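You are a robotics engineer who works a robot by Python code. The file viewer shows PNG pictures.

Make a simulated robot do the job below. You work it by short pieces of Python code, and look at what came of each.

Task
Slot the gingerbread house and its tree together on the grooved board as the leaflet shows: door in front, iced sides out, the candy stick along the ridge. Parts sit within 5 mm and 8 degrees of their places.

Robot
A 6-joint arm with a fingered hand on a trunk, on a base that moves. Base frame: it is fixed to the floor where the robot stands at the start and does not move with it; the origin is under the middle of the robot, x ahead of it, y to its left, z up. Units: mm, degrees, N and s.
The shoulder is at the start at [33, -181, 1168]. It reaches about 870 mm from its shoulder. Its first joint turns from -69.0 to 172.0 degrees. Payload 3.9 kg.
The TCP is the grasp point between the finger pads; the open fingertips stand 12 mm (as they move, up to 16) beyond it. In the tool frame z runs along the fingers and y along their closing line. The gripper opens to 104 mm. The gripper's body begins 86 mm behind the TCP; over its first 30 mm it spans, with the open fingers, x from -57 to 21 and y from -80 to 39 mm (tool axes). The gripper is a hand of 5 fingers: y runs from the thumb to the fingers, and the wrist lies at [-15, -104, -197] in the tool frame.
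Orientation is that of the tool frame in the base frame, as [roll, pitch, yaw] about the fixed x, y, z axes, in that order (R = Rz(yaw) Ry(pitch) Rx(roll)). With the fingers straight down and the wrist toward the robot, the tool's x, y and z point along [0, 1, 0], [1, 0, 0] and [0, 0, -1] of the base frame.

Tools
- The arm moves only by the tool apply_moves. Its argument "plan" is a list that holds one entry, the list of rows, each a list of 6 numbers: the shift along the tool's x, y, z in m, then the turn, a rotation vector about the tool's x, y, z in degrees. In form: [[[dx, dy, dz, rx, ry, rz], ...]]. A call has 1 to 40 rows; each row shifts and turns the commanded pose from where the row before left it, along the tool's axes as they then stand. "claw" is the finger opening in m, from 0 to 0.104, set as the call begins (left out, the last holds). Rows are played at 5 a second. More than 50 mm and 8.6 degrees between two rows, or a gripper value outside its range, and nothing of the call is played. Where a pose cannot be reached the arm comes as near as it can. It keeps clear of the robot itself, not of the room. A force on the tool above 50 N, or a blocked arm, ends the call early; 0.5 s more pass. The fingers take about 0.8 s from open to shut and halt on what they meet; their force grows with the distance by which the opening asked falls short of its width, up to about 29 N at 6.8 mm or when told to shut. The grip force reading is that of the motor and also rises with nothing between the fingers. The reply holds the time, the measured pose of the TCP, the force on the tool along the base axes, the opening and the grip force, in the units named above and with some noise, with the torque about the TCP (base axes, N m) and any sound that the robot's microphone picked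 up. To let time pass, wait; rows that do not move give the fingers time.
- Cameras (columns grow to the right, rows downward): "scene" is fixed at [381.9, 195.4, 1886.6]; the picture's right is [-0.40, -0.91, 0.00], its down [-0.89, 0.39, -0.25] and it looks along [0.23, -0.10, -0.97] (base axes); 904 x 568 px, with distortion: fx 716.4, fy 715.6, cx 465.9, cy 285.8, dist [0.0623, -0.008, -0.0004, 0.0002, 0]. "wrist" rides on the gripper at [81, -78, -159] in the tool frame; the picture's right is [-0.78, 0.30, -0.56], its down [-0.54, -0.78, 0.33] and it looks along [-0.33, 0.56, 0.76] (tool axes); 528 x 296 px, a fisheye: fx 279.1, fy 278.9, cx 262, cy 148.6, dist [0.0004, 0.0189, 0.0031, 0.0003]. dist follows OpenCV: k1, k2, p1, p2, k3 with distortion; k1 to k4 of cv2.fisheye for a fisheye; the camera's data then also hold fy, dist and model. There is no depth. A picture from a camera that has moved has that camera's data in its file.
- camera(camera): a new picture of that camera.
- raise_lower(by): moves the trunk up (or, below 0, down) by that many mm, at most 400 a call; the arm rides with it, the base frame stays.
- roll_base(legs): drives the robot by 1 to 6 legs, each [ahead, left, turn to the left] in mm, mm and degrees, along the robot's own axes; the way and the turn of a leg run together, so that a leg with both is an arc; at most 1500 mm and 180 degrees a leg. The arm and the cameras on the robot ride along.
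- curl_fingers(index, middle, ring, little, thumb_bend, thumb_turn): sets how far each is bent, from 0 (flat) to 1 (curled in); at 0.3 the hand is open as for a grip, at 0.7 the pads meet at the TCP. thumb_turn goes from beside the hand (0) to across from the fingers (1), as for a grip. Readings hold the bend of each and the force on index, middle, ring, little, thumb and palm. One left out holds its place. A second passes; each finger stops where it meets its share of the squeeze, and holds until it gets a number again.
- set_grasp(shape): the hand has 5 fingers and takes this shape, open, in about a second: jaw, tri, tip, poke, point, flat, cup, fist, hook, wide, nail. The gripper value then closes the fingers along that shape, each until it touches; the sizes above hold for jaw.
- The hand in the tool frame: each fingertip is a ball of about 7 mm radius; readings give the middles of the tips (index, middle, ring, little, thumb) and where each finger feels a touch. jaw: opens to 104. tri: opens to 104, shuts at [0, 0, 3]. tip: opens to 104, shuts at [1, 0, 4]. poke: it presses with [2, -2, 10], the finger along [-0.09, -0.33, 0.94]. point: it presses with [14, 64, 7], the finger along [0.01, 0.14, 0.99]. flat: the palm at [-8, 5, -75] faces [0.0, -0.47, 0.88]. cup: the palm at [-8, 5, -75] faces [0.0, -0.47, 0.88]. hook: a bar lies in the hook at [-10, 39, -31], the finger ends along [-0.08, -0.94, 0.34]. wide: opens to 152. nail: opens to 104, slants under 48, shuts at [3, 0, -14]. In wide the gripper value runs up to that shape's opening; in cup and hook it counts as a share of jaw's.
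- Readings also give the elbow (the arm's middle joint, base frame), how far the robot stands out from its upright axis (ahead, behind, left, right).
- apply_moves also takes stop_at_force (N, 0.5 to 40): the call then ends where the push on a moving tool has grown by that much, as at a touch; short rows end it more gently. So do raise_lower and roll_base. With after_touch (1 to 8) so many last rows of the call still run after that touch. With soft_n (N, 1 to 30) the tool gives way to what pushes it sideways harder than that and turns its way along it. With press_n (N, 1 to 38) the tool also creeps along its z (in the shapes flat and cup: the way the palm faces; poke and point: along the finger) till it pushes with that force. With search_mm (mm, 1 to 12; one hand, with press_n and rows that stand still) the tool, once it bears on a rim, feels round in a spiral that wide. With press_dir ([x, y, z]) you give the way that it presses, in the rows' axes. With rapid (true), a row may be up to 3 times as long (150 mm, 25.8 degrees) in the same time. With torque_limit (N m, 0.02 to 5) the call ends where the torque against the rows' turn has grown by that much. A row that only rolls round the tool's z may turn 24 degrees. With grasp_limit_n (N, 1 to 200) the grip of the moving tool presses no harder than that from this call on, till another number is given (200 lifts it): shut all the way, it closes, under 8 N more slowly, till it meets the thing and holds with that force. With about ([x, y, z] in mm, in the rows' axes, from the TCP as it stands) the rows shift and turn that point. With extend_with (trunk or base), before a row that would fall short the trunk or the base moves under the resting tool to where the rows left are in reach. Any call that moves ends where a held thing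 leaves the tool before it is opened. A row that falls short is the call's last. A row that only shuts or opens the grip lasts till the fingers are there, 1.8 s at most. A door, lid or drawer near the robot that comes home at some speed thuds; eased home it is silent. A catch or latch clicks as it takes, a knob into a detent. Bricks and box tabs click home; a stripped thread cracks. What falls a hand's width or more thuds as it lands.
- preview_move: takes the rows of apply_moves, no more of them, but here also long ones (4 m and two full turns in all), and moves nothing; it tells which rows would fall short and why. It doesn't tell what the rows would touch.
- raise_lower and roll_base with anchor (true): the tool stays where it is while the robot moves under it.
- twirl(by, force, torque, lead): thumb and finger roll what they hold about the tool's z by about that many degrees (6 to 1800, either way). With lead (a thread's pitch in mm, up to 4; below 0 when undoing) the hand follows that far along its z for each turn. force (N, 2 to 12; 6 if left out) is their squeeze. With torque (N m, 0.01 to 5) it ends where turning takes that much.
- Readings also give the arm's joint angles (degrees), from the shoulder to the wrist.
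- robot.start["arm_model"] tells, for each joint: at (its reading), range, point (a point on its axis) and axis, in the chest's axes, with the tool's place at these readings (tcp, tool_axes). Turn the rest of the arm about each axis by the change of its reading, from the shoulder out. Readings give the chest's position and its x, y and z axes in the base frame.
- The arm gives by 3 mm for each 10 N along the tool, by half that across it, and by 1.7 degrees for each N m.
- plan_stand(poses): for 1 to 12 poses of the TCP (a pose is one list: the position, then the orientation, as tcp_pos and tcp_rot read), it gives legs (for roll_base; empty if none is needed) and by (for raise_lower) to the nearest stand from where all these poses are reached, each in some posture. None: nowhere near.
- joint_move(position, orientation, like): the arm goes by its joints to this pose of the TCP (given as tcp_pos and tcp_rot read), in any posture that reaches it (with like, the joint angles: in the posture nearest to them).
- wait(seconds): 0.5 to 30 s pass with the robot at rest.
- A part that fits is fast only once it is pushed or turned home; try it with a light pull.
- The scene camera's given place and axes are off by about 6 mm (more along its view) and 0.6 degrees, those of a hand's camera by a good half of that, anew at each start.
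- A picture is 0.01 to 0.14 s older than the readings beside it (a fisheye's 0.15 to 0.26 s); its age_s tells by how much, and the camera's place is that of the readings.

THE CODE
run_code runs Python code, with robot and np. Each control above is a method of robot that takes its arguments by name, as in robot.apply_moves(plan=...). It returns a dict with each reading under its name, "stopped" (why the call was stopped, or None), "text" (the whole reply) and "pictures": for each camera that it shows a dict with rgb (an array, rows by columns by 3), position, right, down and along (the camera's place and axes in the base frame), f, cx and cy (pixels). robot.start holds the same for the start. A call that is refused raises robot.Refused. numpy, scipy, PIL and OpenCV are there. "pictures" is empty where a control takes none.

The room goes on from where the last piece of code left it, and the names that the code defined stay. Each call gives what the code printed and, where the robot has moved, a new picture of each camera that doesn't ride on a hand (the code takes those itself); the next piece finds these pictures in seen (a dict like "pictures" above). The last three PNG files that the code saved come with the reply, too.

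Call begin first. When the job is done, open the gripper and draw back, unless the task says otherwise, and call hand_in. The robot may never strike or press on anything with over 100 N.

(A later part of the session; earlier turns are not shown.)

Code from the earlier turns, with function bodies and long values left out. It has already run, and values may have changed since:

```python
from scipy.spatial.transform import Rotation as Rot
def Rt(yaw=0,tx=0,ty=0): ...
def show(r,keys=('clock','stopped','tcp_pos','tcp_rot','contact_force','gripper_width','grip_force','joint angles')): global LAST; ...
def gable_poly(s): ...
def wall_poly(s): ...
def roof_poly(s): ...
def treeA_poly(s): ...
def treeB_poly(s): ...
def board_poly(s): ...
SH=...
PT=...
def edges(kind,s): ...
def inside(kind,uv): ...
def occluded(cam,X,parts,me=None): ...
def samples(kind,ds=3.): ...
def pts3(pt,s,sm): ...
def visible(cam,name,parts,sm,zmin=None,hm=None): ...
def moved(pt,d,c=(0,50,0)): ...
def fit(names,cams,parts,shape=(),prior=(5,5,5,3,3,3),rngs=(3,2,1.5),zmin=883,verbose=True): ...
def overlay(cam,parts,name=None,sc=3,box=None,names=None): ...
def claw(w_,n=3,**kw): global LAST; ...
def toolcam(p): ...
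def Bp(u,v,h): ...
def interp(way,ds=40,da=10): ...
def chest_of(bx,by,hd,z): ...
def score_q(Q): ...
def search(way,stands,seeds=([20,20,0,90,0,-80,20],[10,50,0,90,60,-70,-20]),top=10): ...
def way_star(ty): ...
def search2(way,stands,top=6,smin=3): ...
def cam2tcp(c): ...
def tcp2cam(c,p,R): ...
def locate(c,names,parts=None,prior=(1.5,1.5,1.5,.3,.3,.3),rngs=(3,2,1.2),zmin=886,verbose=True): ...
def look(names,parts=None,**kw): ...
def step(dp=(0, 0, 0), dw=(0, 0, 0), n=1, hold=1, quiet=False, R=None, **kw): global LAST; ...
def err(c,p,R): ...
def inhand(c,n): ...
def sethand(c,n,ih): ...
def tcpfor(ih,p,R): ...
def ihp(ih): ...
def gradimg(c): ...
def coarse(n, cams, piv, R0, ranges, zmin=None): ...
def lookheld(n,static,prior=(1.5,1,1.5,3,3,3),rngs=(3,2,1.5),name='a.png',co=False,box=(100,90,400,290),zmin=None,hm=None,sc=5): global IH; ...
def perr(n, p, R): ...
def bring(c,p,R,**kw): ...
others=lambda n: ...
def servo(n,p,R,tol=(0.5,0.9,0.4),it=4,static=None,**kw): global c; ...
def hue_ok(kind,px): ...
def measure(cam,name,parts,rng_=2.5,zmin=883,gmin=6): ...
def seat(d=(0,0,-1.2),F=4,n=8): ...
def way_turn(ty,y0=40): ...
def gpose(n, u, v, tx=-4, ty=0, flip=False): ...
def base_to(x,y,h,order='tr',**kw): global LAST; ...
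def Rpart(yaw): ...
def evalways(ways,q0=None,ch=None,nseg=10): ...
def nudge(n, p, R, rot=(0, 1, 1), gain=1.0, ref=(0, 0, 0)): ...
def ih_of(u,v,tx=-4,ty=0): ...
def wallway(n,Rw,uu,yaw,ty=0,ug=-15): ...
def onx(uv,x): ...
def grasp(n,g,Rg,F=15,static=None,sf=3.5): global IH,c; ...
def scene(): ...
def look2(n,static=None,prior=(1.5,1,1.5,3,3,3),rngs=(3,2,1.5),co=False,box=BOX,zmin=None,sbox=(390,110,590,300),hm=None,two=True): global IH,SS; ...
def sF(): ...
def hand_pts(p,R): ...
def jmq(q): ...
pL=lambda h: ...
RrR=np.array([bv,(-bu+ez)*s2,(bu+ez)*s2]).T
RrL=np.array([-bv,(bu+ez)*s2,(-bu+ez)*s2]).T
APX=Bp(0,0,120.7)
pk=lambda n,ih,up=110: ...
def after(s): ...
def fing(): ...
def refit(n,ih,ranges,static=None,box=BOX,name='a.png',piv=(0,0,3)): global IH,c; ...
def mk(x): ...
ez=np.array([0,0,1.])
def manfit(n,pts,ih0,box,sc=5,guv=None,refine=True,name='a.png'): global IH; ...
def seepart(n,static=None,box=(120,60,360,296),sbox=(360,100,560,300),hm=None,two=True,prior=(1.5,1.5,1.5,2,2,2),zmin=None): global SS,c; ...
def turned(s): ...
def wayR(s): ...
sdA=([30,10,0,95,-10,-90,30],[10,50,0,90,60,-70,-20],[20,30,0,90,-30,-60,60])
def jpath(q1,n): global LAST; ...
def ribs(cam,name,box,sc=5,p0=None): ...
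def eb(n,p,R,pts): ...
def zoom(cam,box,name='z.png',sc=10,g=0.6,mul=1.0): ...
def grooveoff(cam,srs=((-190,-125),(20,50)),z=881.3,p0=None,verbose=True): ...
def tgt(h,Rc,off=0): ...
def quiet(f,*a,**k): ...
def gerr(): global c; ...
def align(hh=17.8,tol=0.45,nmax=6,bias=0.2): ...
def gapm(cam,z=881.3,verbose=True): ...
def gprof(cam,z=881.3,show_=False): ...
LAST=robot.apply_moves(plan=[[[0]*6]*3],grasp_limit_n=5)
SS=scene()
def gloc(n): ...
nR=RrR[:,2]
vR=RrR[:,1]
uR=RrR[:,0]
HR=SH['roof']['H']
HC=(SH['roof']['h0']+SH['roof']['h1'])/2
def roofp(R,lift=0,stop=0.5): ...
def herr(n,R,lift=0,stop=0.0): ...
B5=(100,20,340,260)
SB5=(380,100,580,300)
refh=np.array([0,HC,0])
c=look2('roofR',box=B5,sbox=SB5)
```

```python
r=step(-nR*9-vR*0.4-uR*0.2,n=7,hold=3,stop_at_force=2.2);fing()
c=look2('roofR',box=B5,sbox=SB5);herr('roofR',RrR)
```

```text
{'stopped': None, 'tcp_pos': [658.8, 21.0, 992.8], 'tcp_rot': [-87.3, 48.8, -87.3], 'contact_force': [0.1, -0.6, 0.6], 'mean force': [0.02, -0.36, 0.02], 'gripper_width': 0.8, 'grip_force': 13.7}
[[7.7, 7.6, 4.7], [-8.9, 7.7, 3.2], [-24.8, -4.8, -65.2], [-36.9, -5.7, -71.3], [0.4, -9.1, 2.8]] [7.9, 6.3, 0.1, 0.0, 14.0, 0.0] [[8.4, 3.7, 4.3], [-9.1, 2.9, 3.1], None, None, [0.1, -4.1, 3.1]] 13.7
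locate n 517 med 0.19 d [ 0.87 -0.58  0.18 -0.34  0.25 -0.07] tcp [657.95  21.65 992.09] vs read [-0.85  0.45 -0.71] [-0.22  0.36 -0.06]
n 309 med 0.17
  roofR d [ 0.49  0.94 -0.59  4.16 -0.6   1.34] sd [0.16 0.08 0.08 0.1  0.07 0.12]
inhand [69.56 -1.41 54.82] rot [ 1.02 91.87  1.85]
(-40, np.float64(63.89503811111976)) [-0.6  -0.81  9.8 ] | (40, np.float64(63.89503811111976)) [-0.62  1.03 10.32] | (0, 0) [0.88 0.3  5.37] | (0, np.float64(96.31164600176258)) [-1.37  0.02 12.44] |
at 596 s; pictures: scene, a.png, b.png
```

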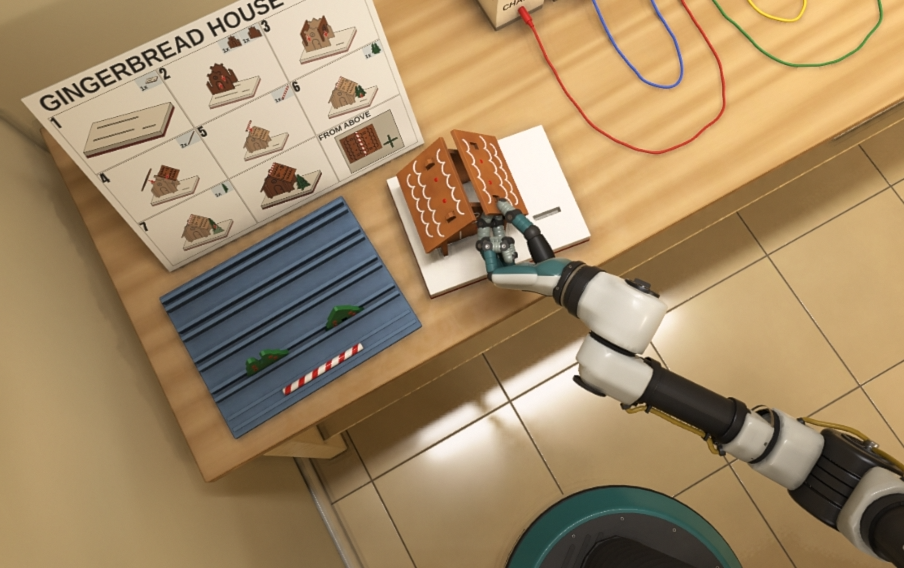

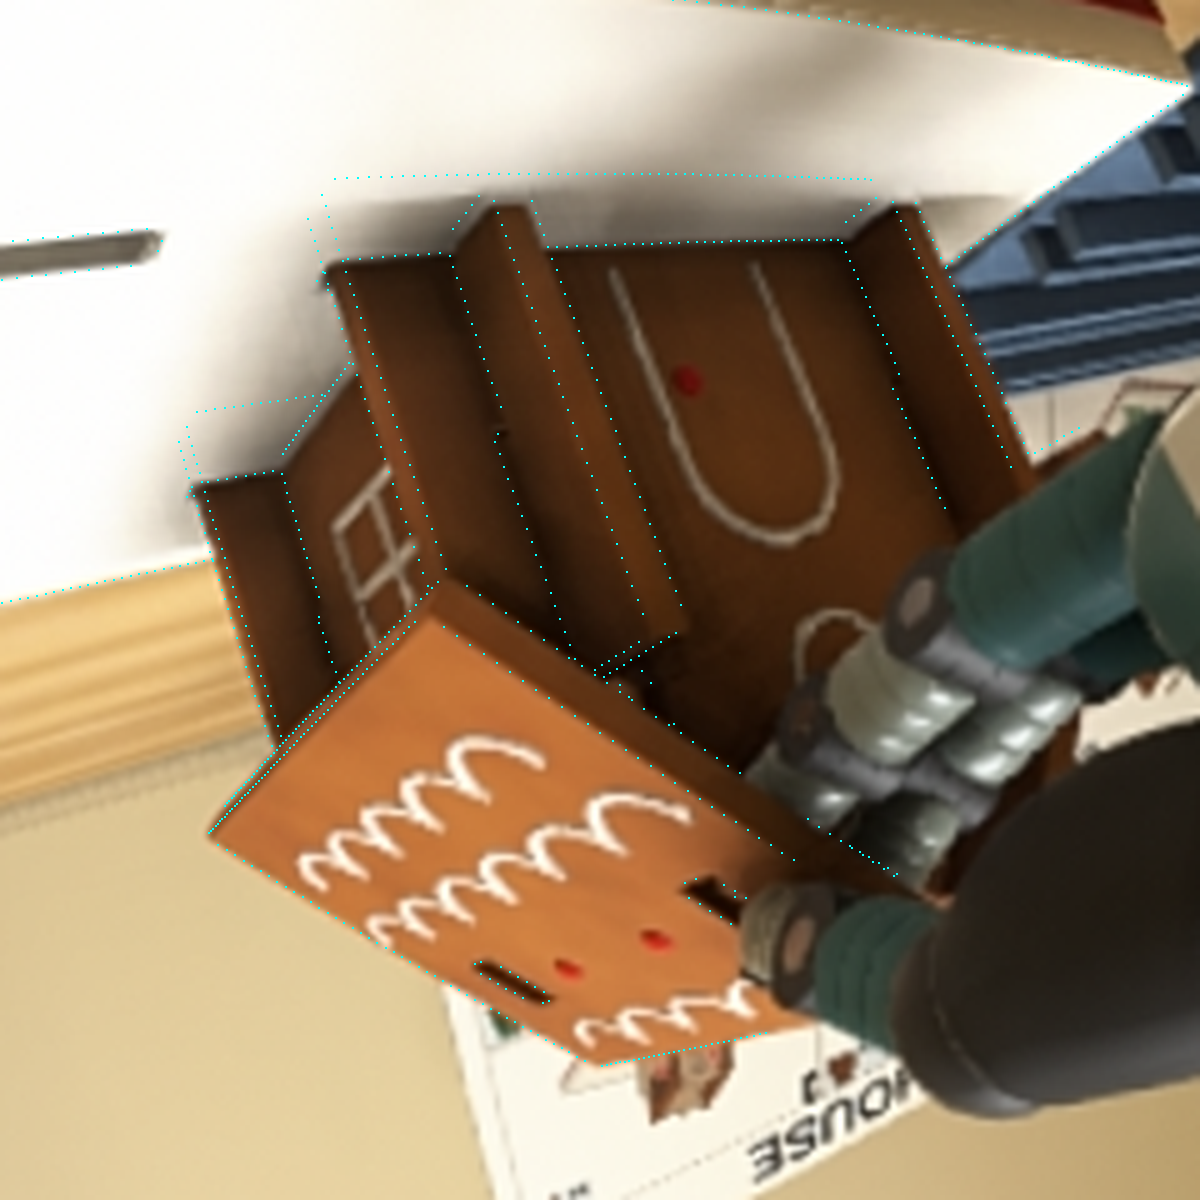

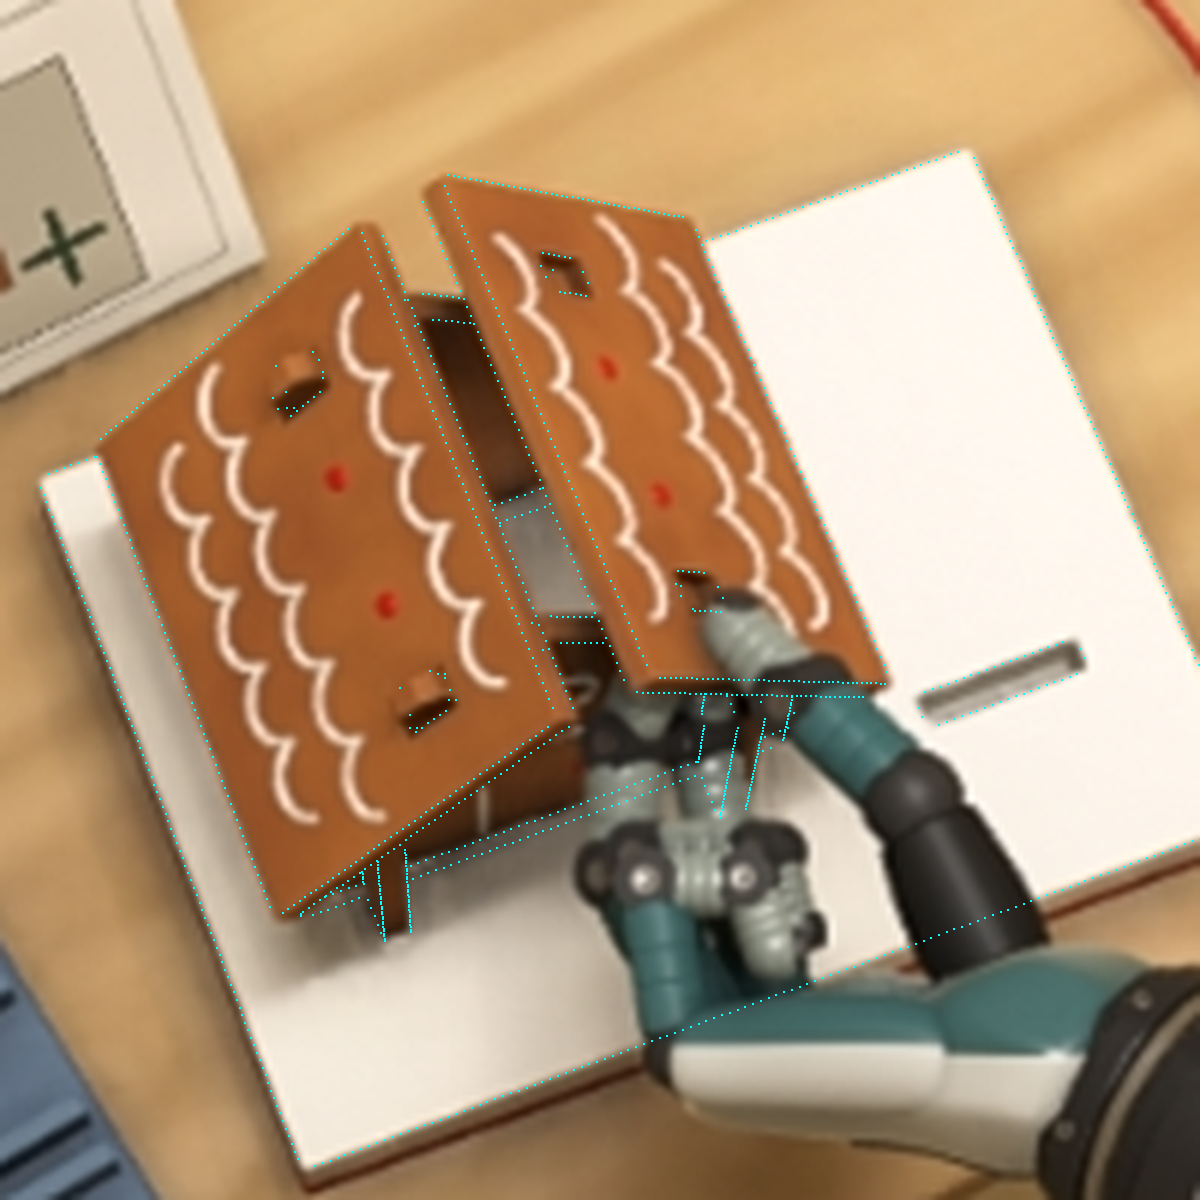

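```python
p_,R_=cam2tcp(c);X=PT['roofR']['p']+PT['roofR']['R']@refh;dw=-uR*3.0-nR*0.6
dp=X-(p_+Rot.from_rotvec(np.radians(dw)).as_matrix()@(X-p_))
r=step(dp-nR*2,dw,n=4,hold=2,stop_at_force=2.5)
c=look2('roofR',box=B5,sbox=SB5);herr('roofR',RrR)
r=step(-nR*5,n=5,hold=3,stop_at_force=2.5);fing()
c=look2('roofR',box=B5,sbox=SB5);herr('roofR',RrR)
```

```text
{'stopped': None, 'tcp_pos': [657.8, 22.9, 992.0], 'tcp_rot': [-87.9, 45.8, -87.8], 'contact_force': [0.0, 0.4, 1.0], 'mean force': [-0.04, 0.59, 0.81], 'gripper_width': 0.5, 'grip_force': 13.8}
locate n 514 med 0.18 d [ 0.83  0.01  0.59 -0.39  0.22 -0.08] tcp [657.95  23.76 990.94] vs read [ 0.15  0.96 -0.96] [-0.21  0.38 -0.06]
n 309 med 0.18
  roofR d [ 0.06  0.31  1.73 -2.24 -1.17  0.17] sd [0.15 0.07 0.07 0.1  0.07 0.11]
inhand [69.25 -5.1  54.9 ] rot [ 3.69 91.72  0.96]
(-40, np.float64(63.89503811111976)) [-0.68 -0.    8.03] | (40, np.float64(63.89503811111976)) [-0.73  1.89  9.98] | (0, 0) [ 0.78  0.97 10.17] | (0, np.float64(96.31164600176258)) [-1.46  0.93  8.41] | 
{'stopped': None, 'tcp_pos': [657.4, 27.9, 988.3], 'tcp_rot': [-87.9, 45.8, -87.8], 'contact_force': [0.4, 0.2, 1.1], 'mean force': [-0.06, 0.12, 0.84], 'gripper_width': 0.6, 'grip_force': 13.7}
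[[9.3, 6.7, 5.0], [-7.9, 8.5, 3.0], [-24.8, -4.8, -65.2], [-36.9, -5.7, -71.3], [0.4, -9.1, 2.8]] [7.8, 6.4, 0.0, 0.0, 14.4, 0.0] [[9.8, 3.2, 4.2], [-8.2, 3.4, 2.9], None, None, [-0.1, -4.6, 2.9]] 13.7
locate n 498 med 0.19 d [ 1.02  0.64  0.39 -0.41  0.3  -0.1 ] tcp [658.04  28.   987.39] vs read [ 0.64  0.1  -0.81] [-0.28  0.47 -0.1 ]
n 304 med 0.15
  roofR d [ 0.01 -0.69 -0.29 -0.    0.51 -0.39] sd [0.15 0.07 0.08 0.1  0.07 0.11]
inhand [69.94 -4.81 54.56] rot [ 3.28 92.13  0.58]
(-40, np.float64(63.89503811111976)) [-0.68  0.06  2.59] | (40, np.float64(63.89503811111976)) [-0.7   1.26  3.78] | (0, 0) [0.26 0.68 4.42] | (0, np.float64(96.31164600176258)) [-1.17  0.65  2.56] |
at 601 s; pictures: scene, a.png, b.png
```

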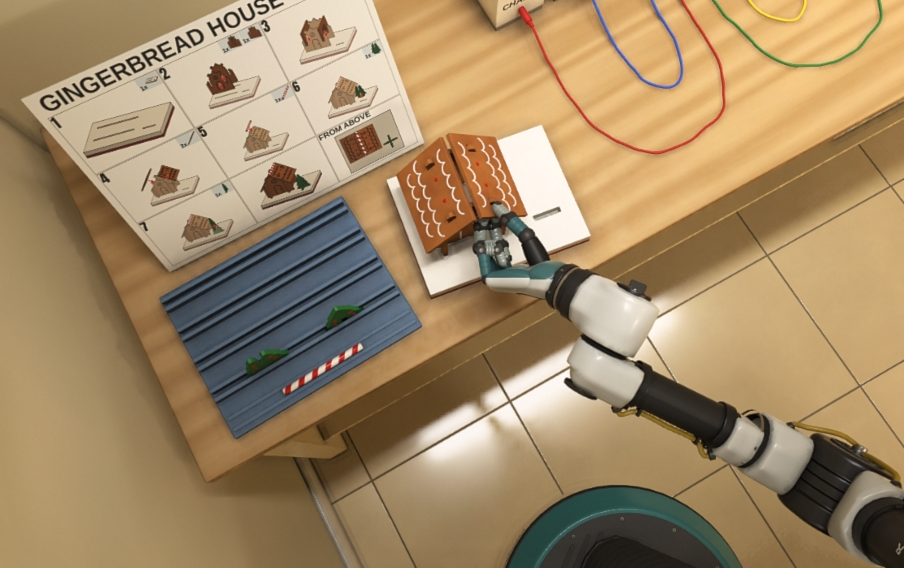

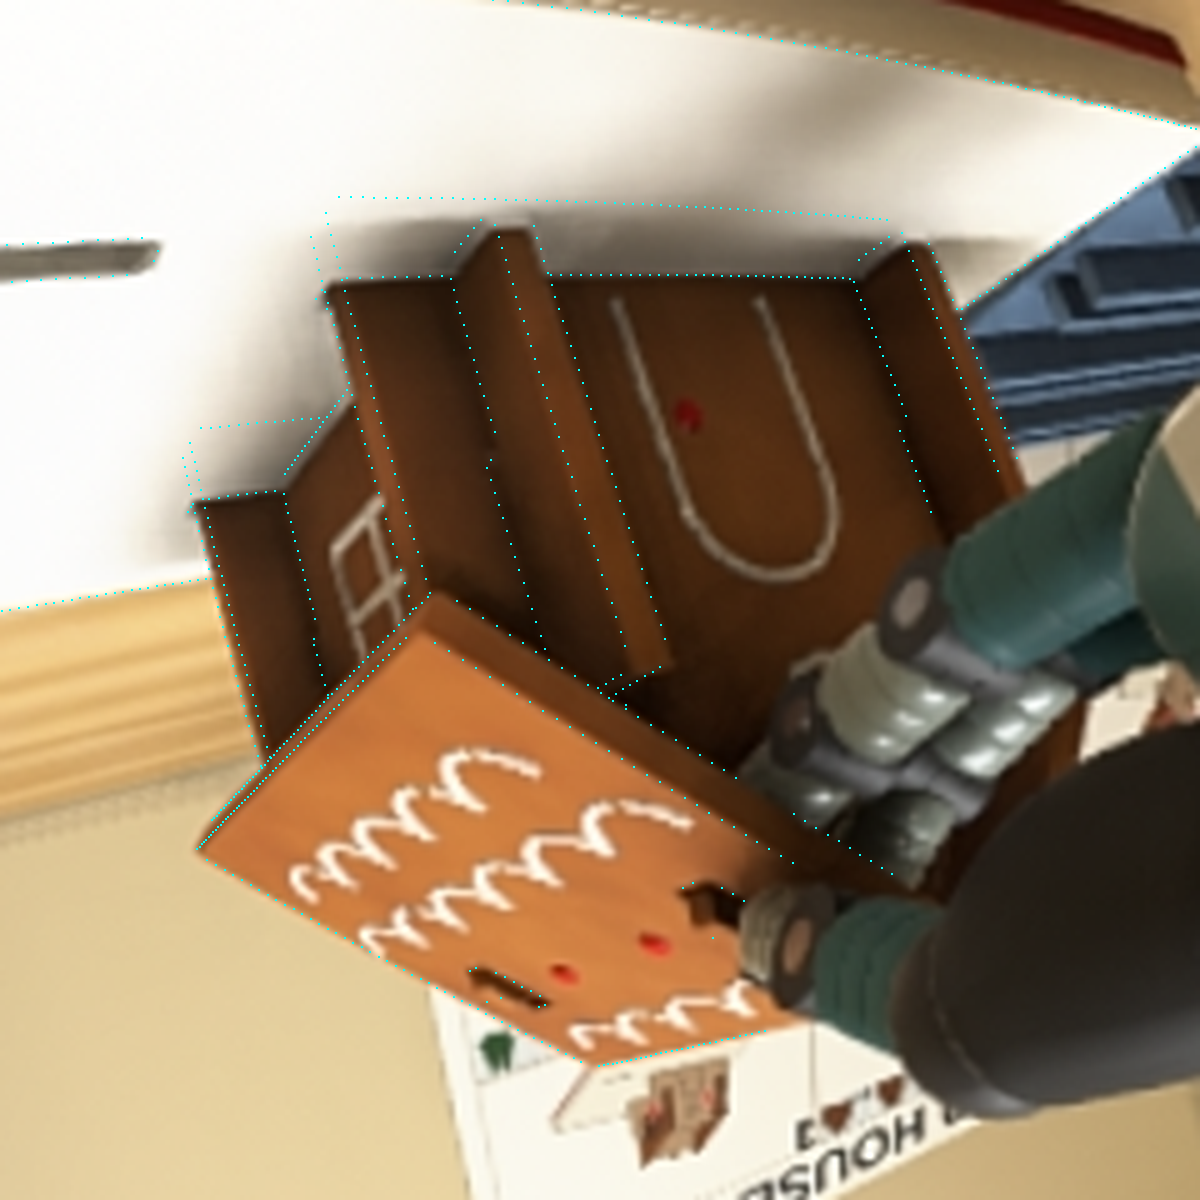

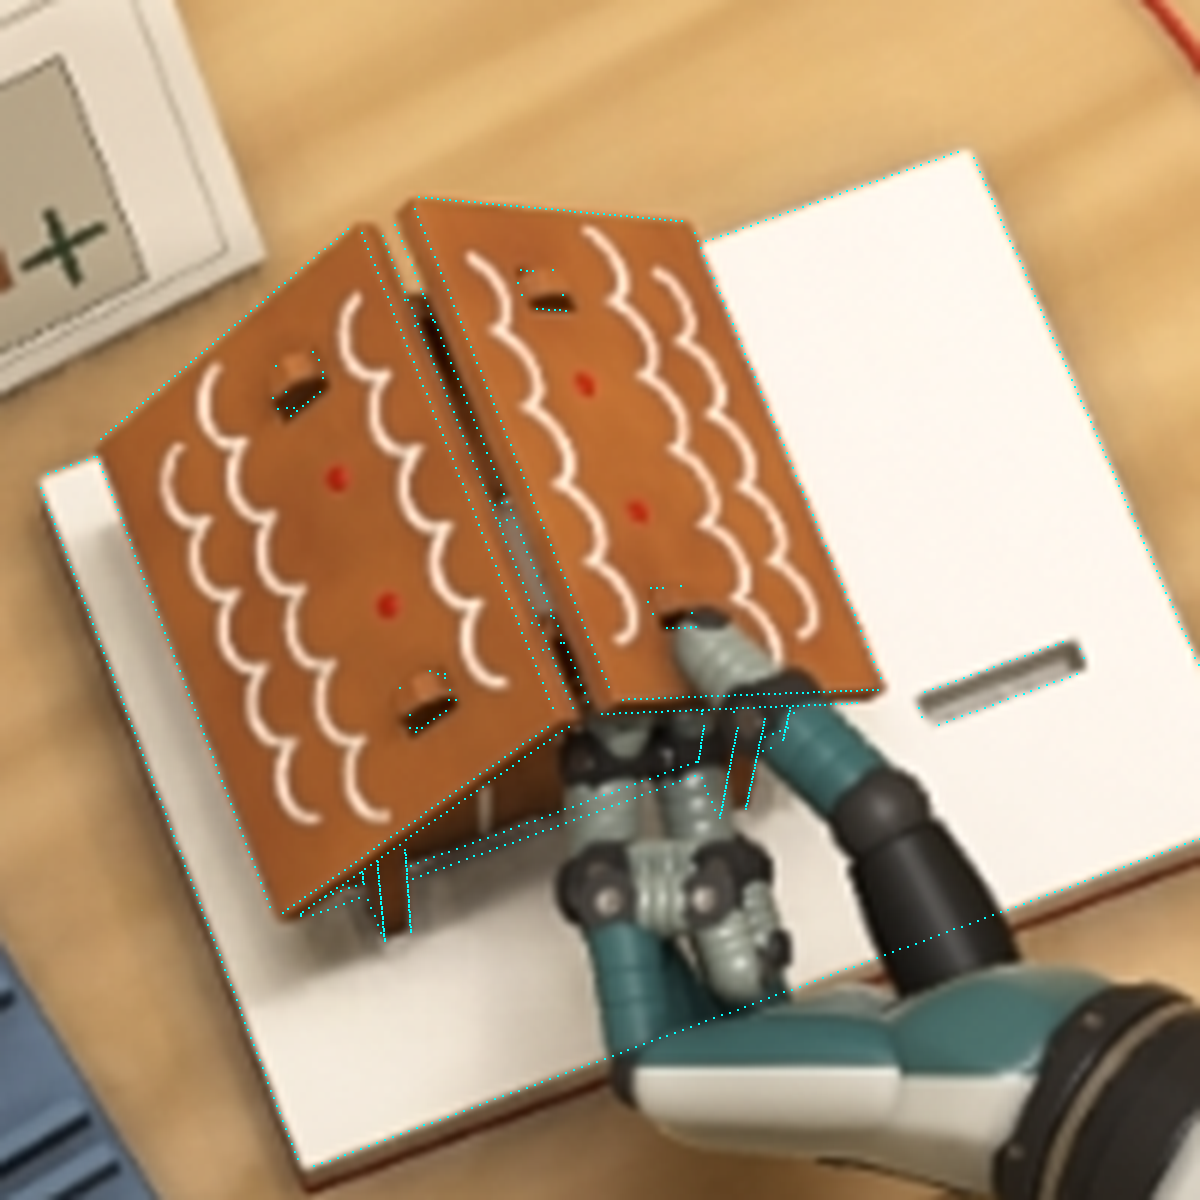

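```python
r=step(-nR*3.0+vR*0.3,uR*0.7+vR*0.5,n=4,hold=3,stop_at_force=2.5);fing()
c=look2('roofR',box=B5,sbox=SB5);herr('roofR',RrR)
```

```text
{'stopped': None, 'tcp_pos': [659.1, 28.1, 985.5], 'tcp_rot': [-88.6, 46.6, -88.3], 'contact_force': [0.4, -1.6, 2.1], 'mean force': [-0.28, -0.35, 2.07], 'gripper_width': 0.4, 'grip_force': 13.9}
[[10.0, 7.6, 3.9], [-7.9, 8.5, 3.0], [-24.8, -4.8, -65.2], [-36.9, -5.7, -71.3], [0.4, -9.1, 2.8]] [7.1, 5.9, 0.1, 0.1, 15.0, 0.0] [[8.9, 1.6, 4.4], [-7.6, 2.5, 3.2], None, None, [0.2, -4.0, 3.2]] 13.9
locate n 492 med 0.23 d [ 3.31  1.3   0.12 -0.51  0.45 -0.13] tcp [658.32  29.85 985.69] vs read [-0.78  1.75  0.19] [-0.39  0.54 -0.29]
n 299 med 0.17
  roofR d [ 0.21  0.65  0.27  0.17 -0.07  0.78] sd [0.15 0.07 0.08 0.1  0.07 0.11]
inhand [69.31 -4.96 55.46] rot [ 3.2  91.35  0.74]
(-40, np.float64(63.89503811111976)) [-0.5   0.09  0.21] | (40, np.float64(63.89503811111976)) [-0.52  1.58  1.08] | (0, 0) [0.68 0.84 0.98] | (0, np.float64(96.31164600176258)) [-1.11  0.82  0.47] |
at 603 s; pictures: scene, a.png, b.png
```

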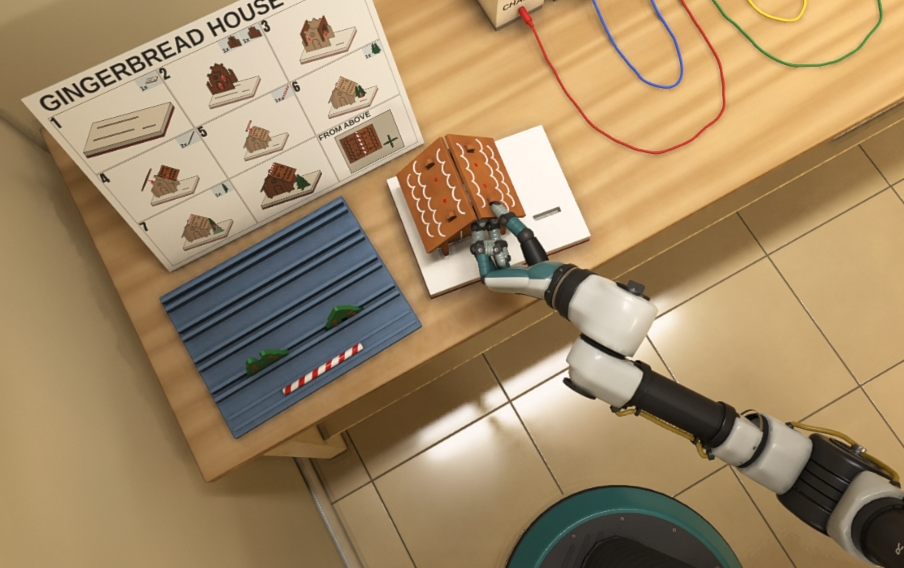

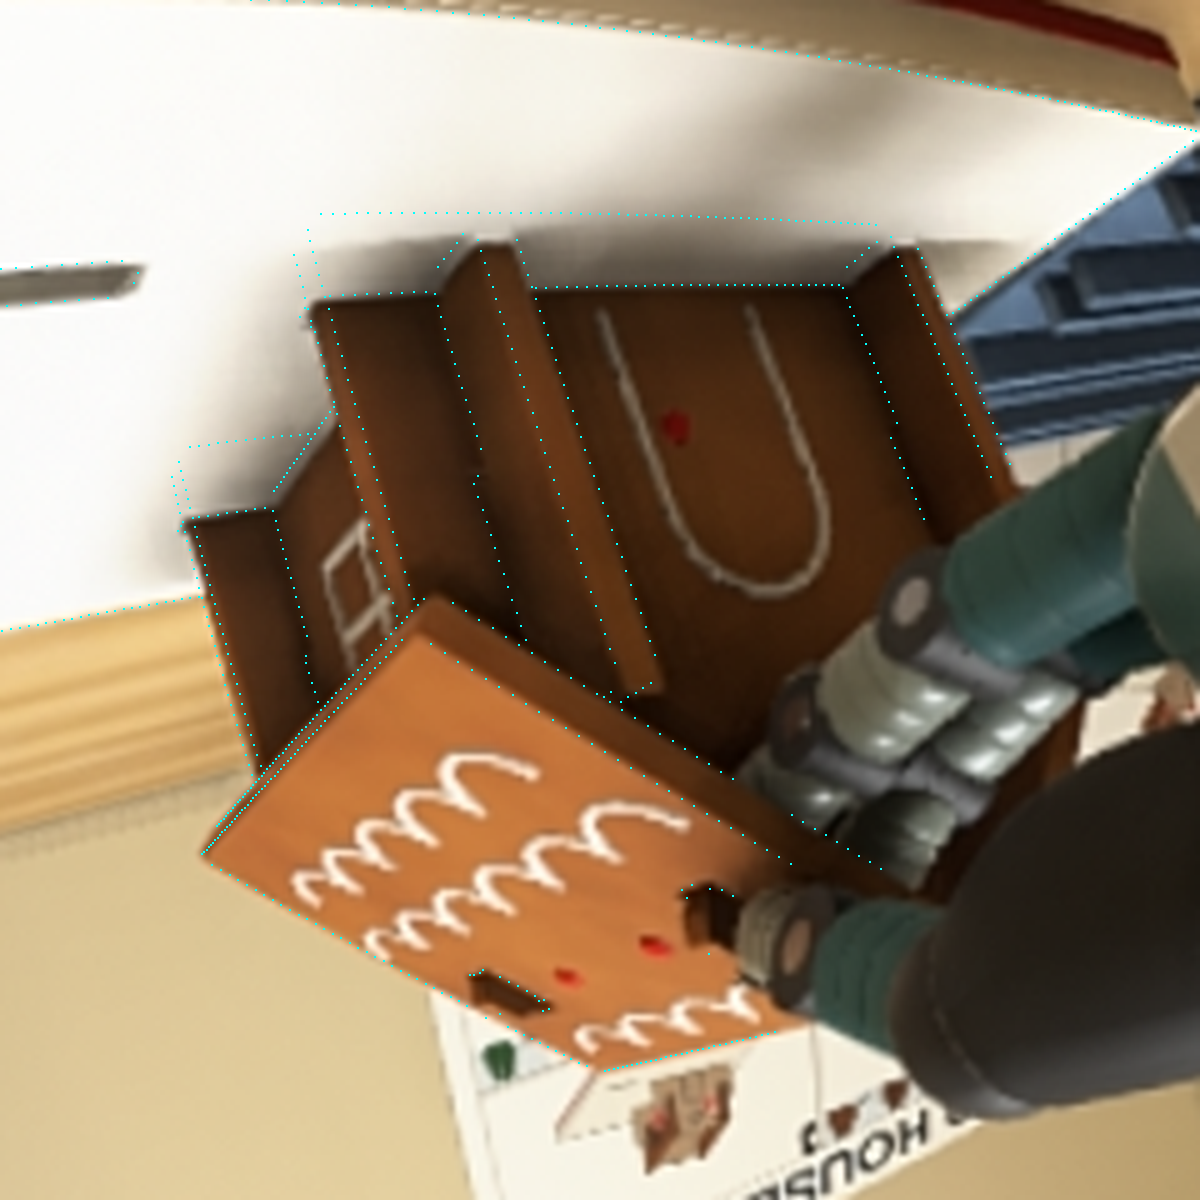

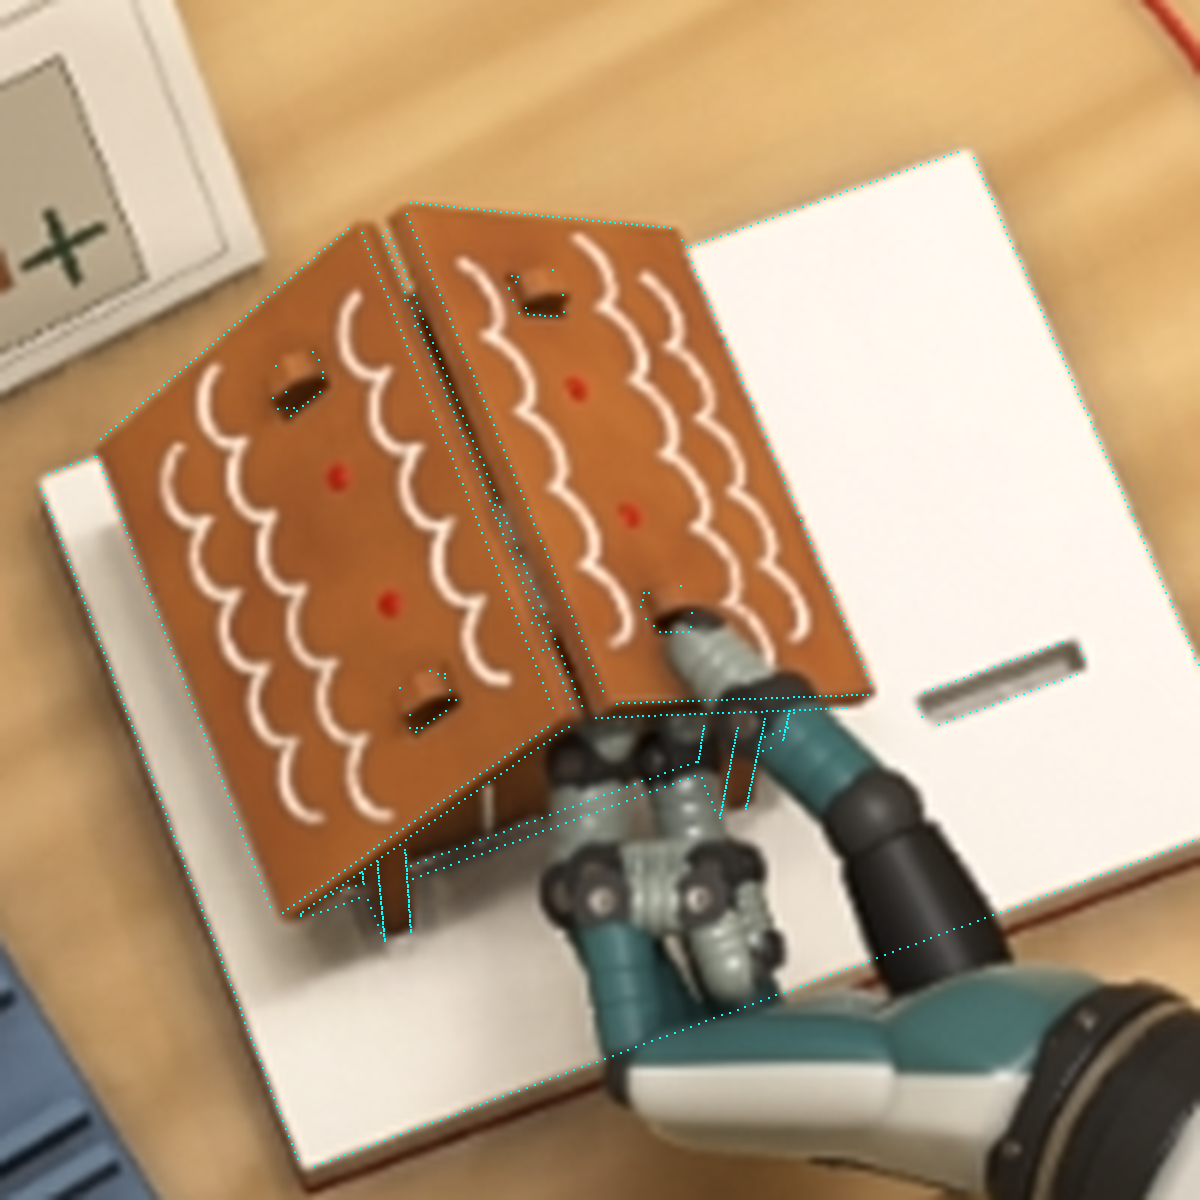

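```python
LAST=robot.apply_moves(plan=[[[0]*6]*3],grasp_limit_n=5);fing()
claw(16,n=5)
r=step(-uR*25,n=8,hold=1,stop_at_force=2.5);assert not r['stopped']
r=step(-uR*25+ez*8,n=4,hold=2,stop_at_force=3)
c=look(['board','door','star','wallL','wallR']);SS=scene()
PT['roofR'].update(p=roofp(RrR,0,1),R=RrR.copy())
fit(['roofR','roofL'],[SS],PT,prior=(2,2,.1,.1,.1,2),zmin=None,rngs=(2,1.5,1.2));herr('roofR',RrR);herr('roofL',RrL)
overlay(c,PT,'a.png',5,(100,20,340,260));overlay(SS,PT,'b.png',7,(380,110,550,280));zoom(c,(120,40,360,250),sc=5,g=0.7)
```

```text
[[9.5, 7.1, 3.4], [-9.1, 8.6, 3.3], [-24.8, -4.8, -65.2], [-36.9, -5.7, -71.3], [0.5, -10.1, 2.4]] [3.5, 2.0, 0.0, 0.0, 6.5, 0.0] [[8.9, 1.8, 4.0], [-9.3, 3.0, 4.2], None, None, [1.3, -5.2, 3.3]] 5.6
w 14.8 F 0.0 [0.1, 0.1, 0.1, 0.0, 0.0, 0.0] [[7.4, 15.0, 4.1], [-7.7, 14.4, 4.1], [-25.4, -7.3, -56.2], [-37.0, -7.7, -60.9], [-0.6, -16.1, 3.0]] [-0.4, -0.3, 0.3] None
{'stopped': None, 'tcp_pos': [633.2, 29.8, 986.3], 'tcp_rot': [-88.6, 46.6, -88.3], 'contact_force': [0.0, -0.1, 0.1], 'mean force': None, 'gripper_width': 14.8, 'grip_force': 0.1}
{'stopped': None, 'tcp_pos': [610.0, 32.5, 992.7], 'tcp_rot': [-88.6, 46.6, -88.3], 'contact_force': [-0.2, -0.4, -0.1], 'mean force': [-0.23, 0.3, -0.02], 'gripper_width': 14.8, 'grip_force': 0.1}
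locate n 393 med 0.24 d [ 3.76  1.63 -0.86 -0.47  0.42 -0.05] tcp [608.26  33.55 994.41] vs read [-1.74  1.05  1.61] [-0.36  0.44 -0.21]
n 347 med 0.14
  roofR d [ 0.04  1.05 -0.   -0.09  0.03  0.79] sd [0.17 0.22 0.1  0.08 0.09 0.24]
  roofL d [-0.15  0.47 -0.    0.05  0.02  0.71] sd [0.15 0.14 0.1  0.09 0.09 0.17]
(-40, np.float64(63.89503811111976)) [-0.15 -0.5   0.  ] | (40, np.float64(63.89503811111976)) [-0.16  0.61 -0.05] | (0, 0) [0.73 0.06 0.08] | (0, np.float64(96.31164600176258)) [-0.6   0.05 -0.08] | 
(-40, np.float64(63.89503811111976)) [-0.11 -2.18  0.02] | (40, np.float64(63.89503811111976)) [-0.12 -1.42  0.02] | (0, 0) [ 0.49 -1.8  -0.08] | (0, np.float64(96.31164600176258)) [-0.42 -1.8   0.06] |
at 611 s; pictures: scene, a.png, b.png, z.png
```

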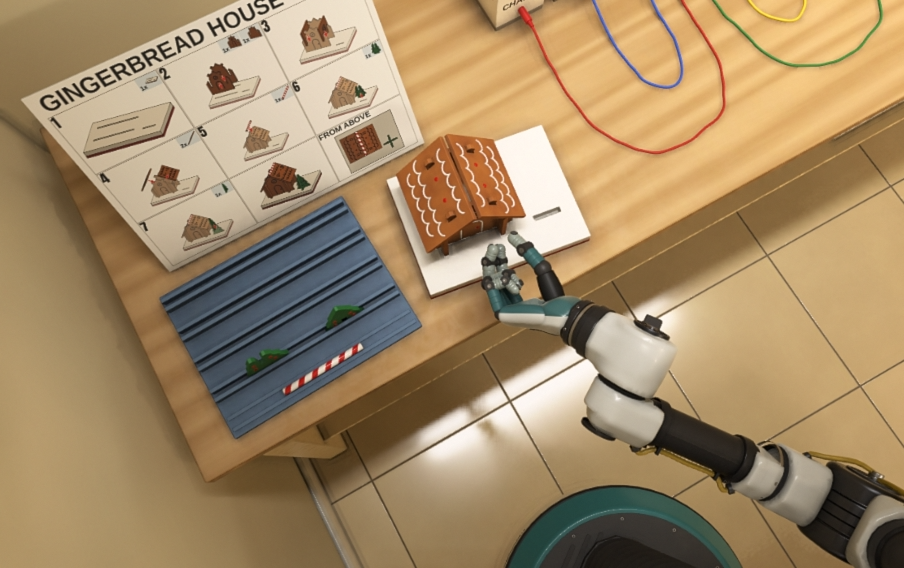

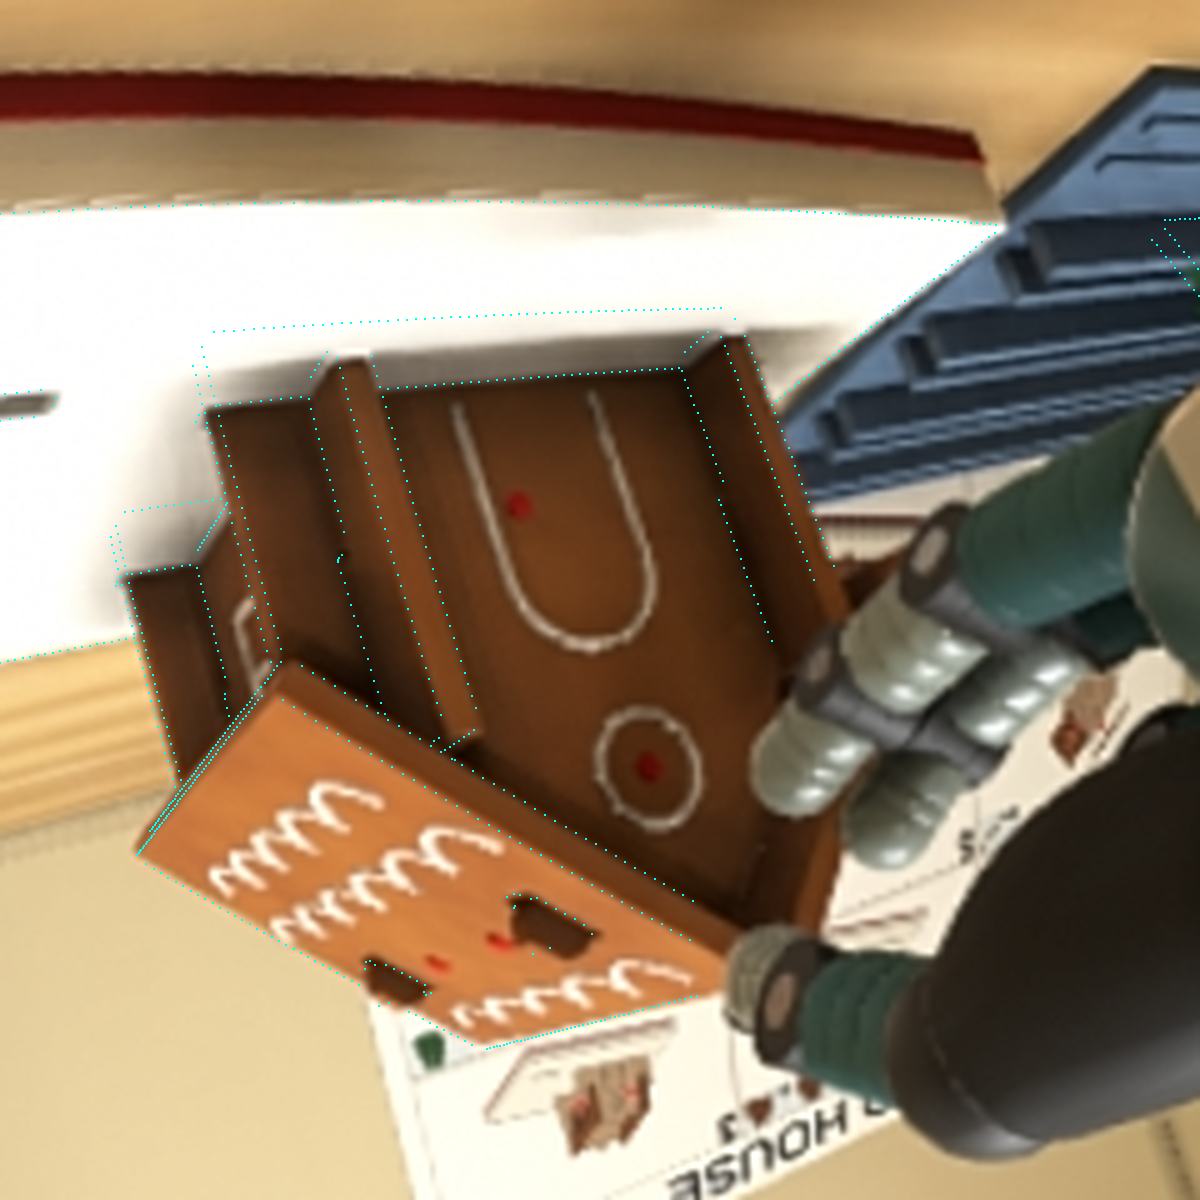

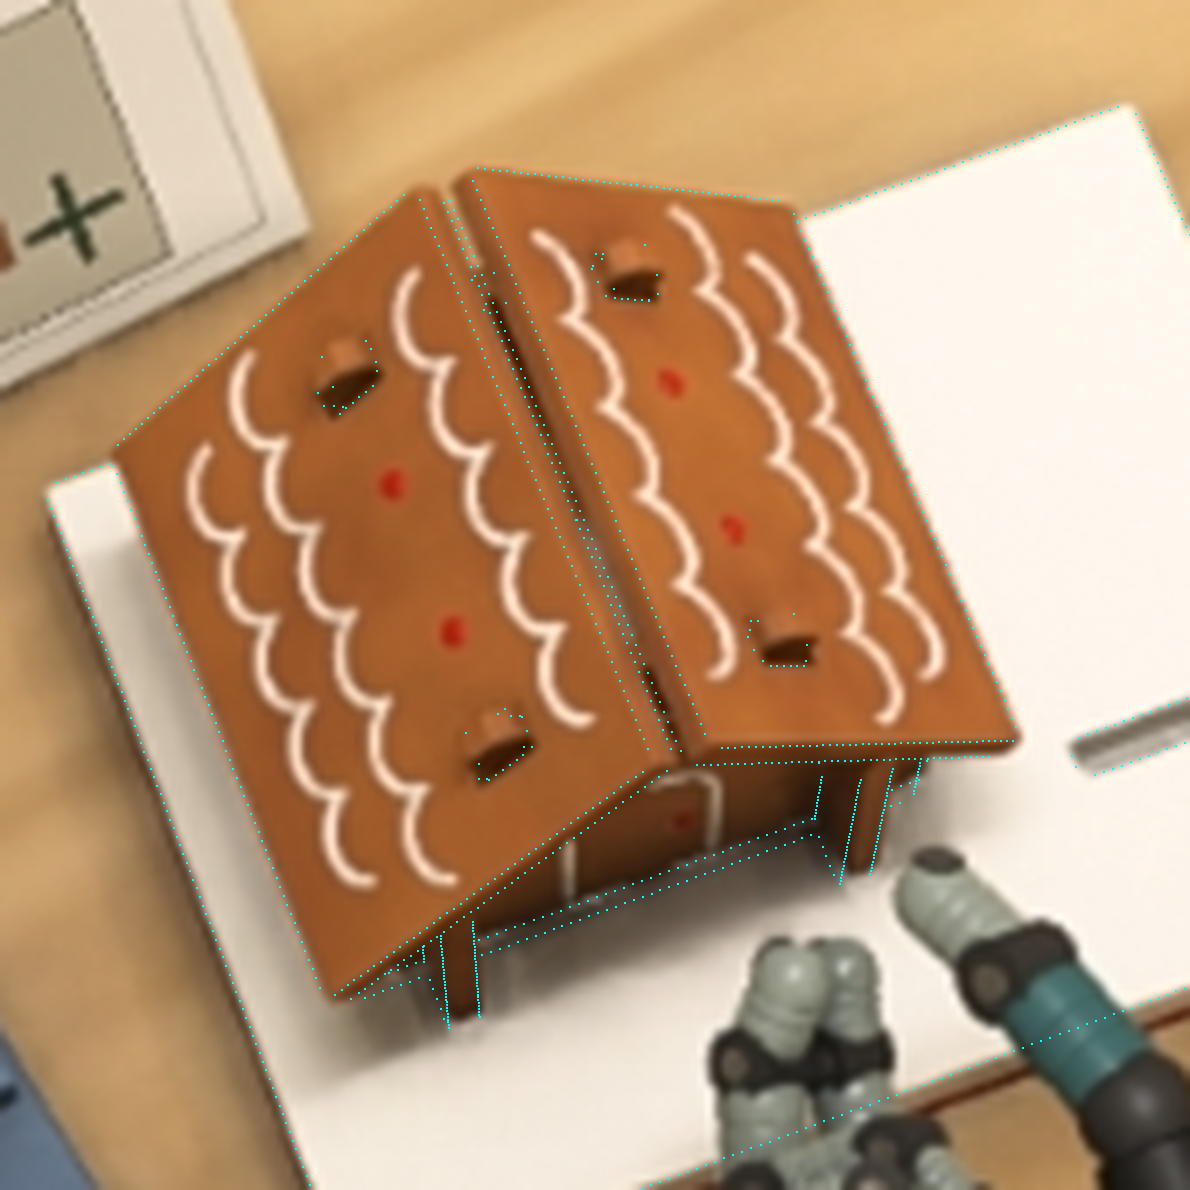

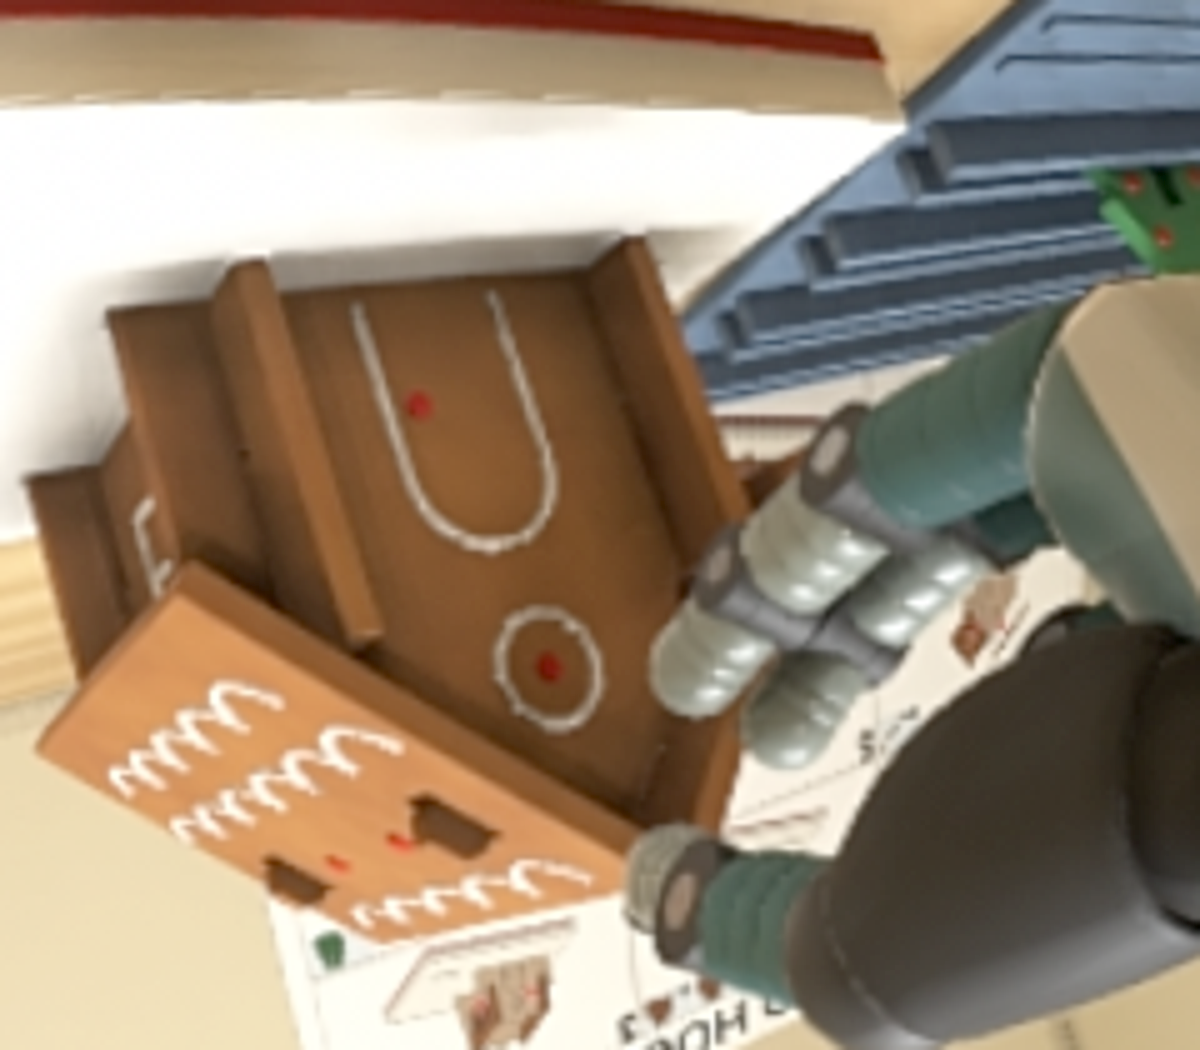

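```python
cs=np.array([580,319.3,873.])
wayC=[(cs+ez*130,Rt(8,-8)),(cs-ez*12,Rt(8,-8)),(cs-ez*12,Rt(8,0))]
wayD=[(APX+ez*80,Rt(87,-8)),(APX-ez*5,Rt(87,-8)),(APX-ez*5,Rt(87,0))]
stands=[(x,y,h,z) for x in (-60,-20,20,60,100) for y in (0,50,100,150) for h in (30,42,54,66) for z in (1250,1323)]
rC=search(wayC,stands,seeds=sdA,top=8);print()
rD=search(wayD,stands,seeds=sdA+([30,10,0,95,10,-90,-40],),top=8)
print(sorted([(round(min(rC[k],rD[k])),round(rC[k]),round(rD[k]),k) for k in rC],reverse=True)[:10])
```

```text
(-60, 50, 66, 1323) 28.0 [ 22.  23.  92. -13. -87.  52.] [ 20.  20.  71. -11. -70.  56.]
(-60, 150, 66, 1323) 27.6 [ -1.  46. 110.   5. -87.  69.] [  1.  33.  89.   1. -72.  63.]
(-60, 100, 66, 1323) 26.0 [ 12.  32. 102.  -5. -89.  57.] [ 11.  26.  81.  -5. -72.  58.]
(-20, 50, 66, 1323) 24.2 [ 19.  19.  98. -18. -91.  51.] [ 16.  17.  79. -14. -74.  58.]
(-60, 150, 54, 1323) 23.8 [ 19.  18.  99. -13. -85.  42.] [ 17.  16.  78. -11. -69.  46.]
(-60, 0, 66, 1323) 23.7 [ 30.  17.  81. -20. -83.  50.] [ 29.  15.  59. -17. -66.  57.]
(-20, 150, 66, 1323) 22.4 [ -3.  41. 117.   0. -93.  68.] [ -3.  30.  96.  -3. -75.  65.]
(-20, 100, 66, 1323) 21.8 [ 10.  28. 108. -10. -93.  56.] [  7.  23.  88.  -9. -76.  60.]

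(60, 50, 42, 1323) 29.7 [ 25.  58.  90.  88. -81. -40.] [ 25.  47.  85.  73. -85. -45.]
(100, 0, 42, 1323) 28.4 [ 23.  53. 101.  82. -81. -31.] [ 22.  41.  95.  66. -87. -37.]
(20, 100, 42, 1323) 27.4 [ 32.  58.  75.  89. -87. -52.] [ 31.  49.  70.  75. -88. -56.]
(60, 0, 42, 1323) 25.9 [ 32.  47.  89.  77. -87. -38.] [ 31.  38.  82.  64. -89. -44.]
(60, 50, 42, 1250) 25.7 [ 33.  63.  93.  93. -86. -34.] [ 29.  54.  92.  80. -89. -37.]
(20, 50, 42, 1323) 25.6 [ 37.  50.  76.  80. -89. -48.] [ 36.  42.  69.  67. -89. -54.]
(-20, 0, 54, 1323) 24.1 [ 30.  63.  69.  90. -80. -49.] [ 32.  54.  62.  75. -82. -54.]
(100, 0, 42, 1250) 24.0 [ 32.  58. 104.  87. -85. -24.] [ 28.  48. 102.  73. -91. -28.]
[(15, 15, 16, (-60, 50, 54, 1250)), (12, 20, 12, (-60, 100, 54, 1250)), (12, 15, 12, (-20, 100, 54, 1323)), (11, 11, 18, (-20, 50, 54, 1323)), (11, 11, 18, (-60, 0, 54, 1250)), (11, 11, 13, (-20, 50, 54, 1250)), (7, 24, 7, (-60, 0, 66, 1323)), (7, 17, 7, (-60, 150, 54, 1250)), (7, 7, 24, (-20, 0, 54, 1323)), (7, 7, 22, (-20, 0, 54, 1250))]
at 611 s; pictures: none, as the robot has not moved
```

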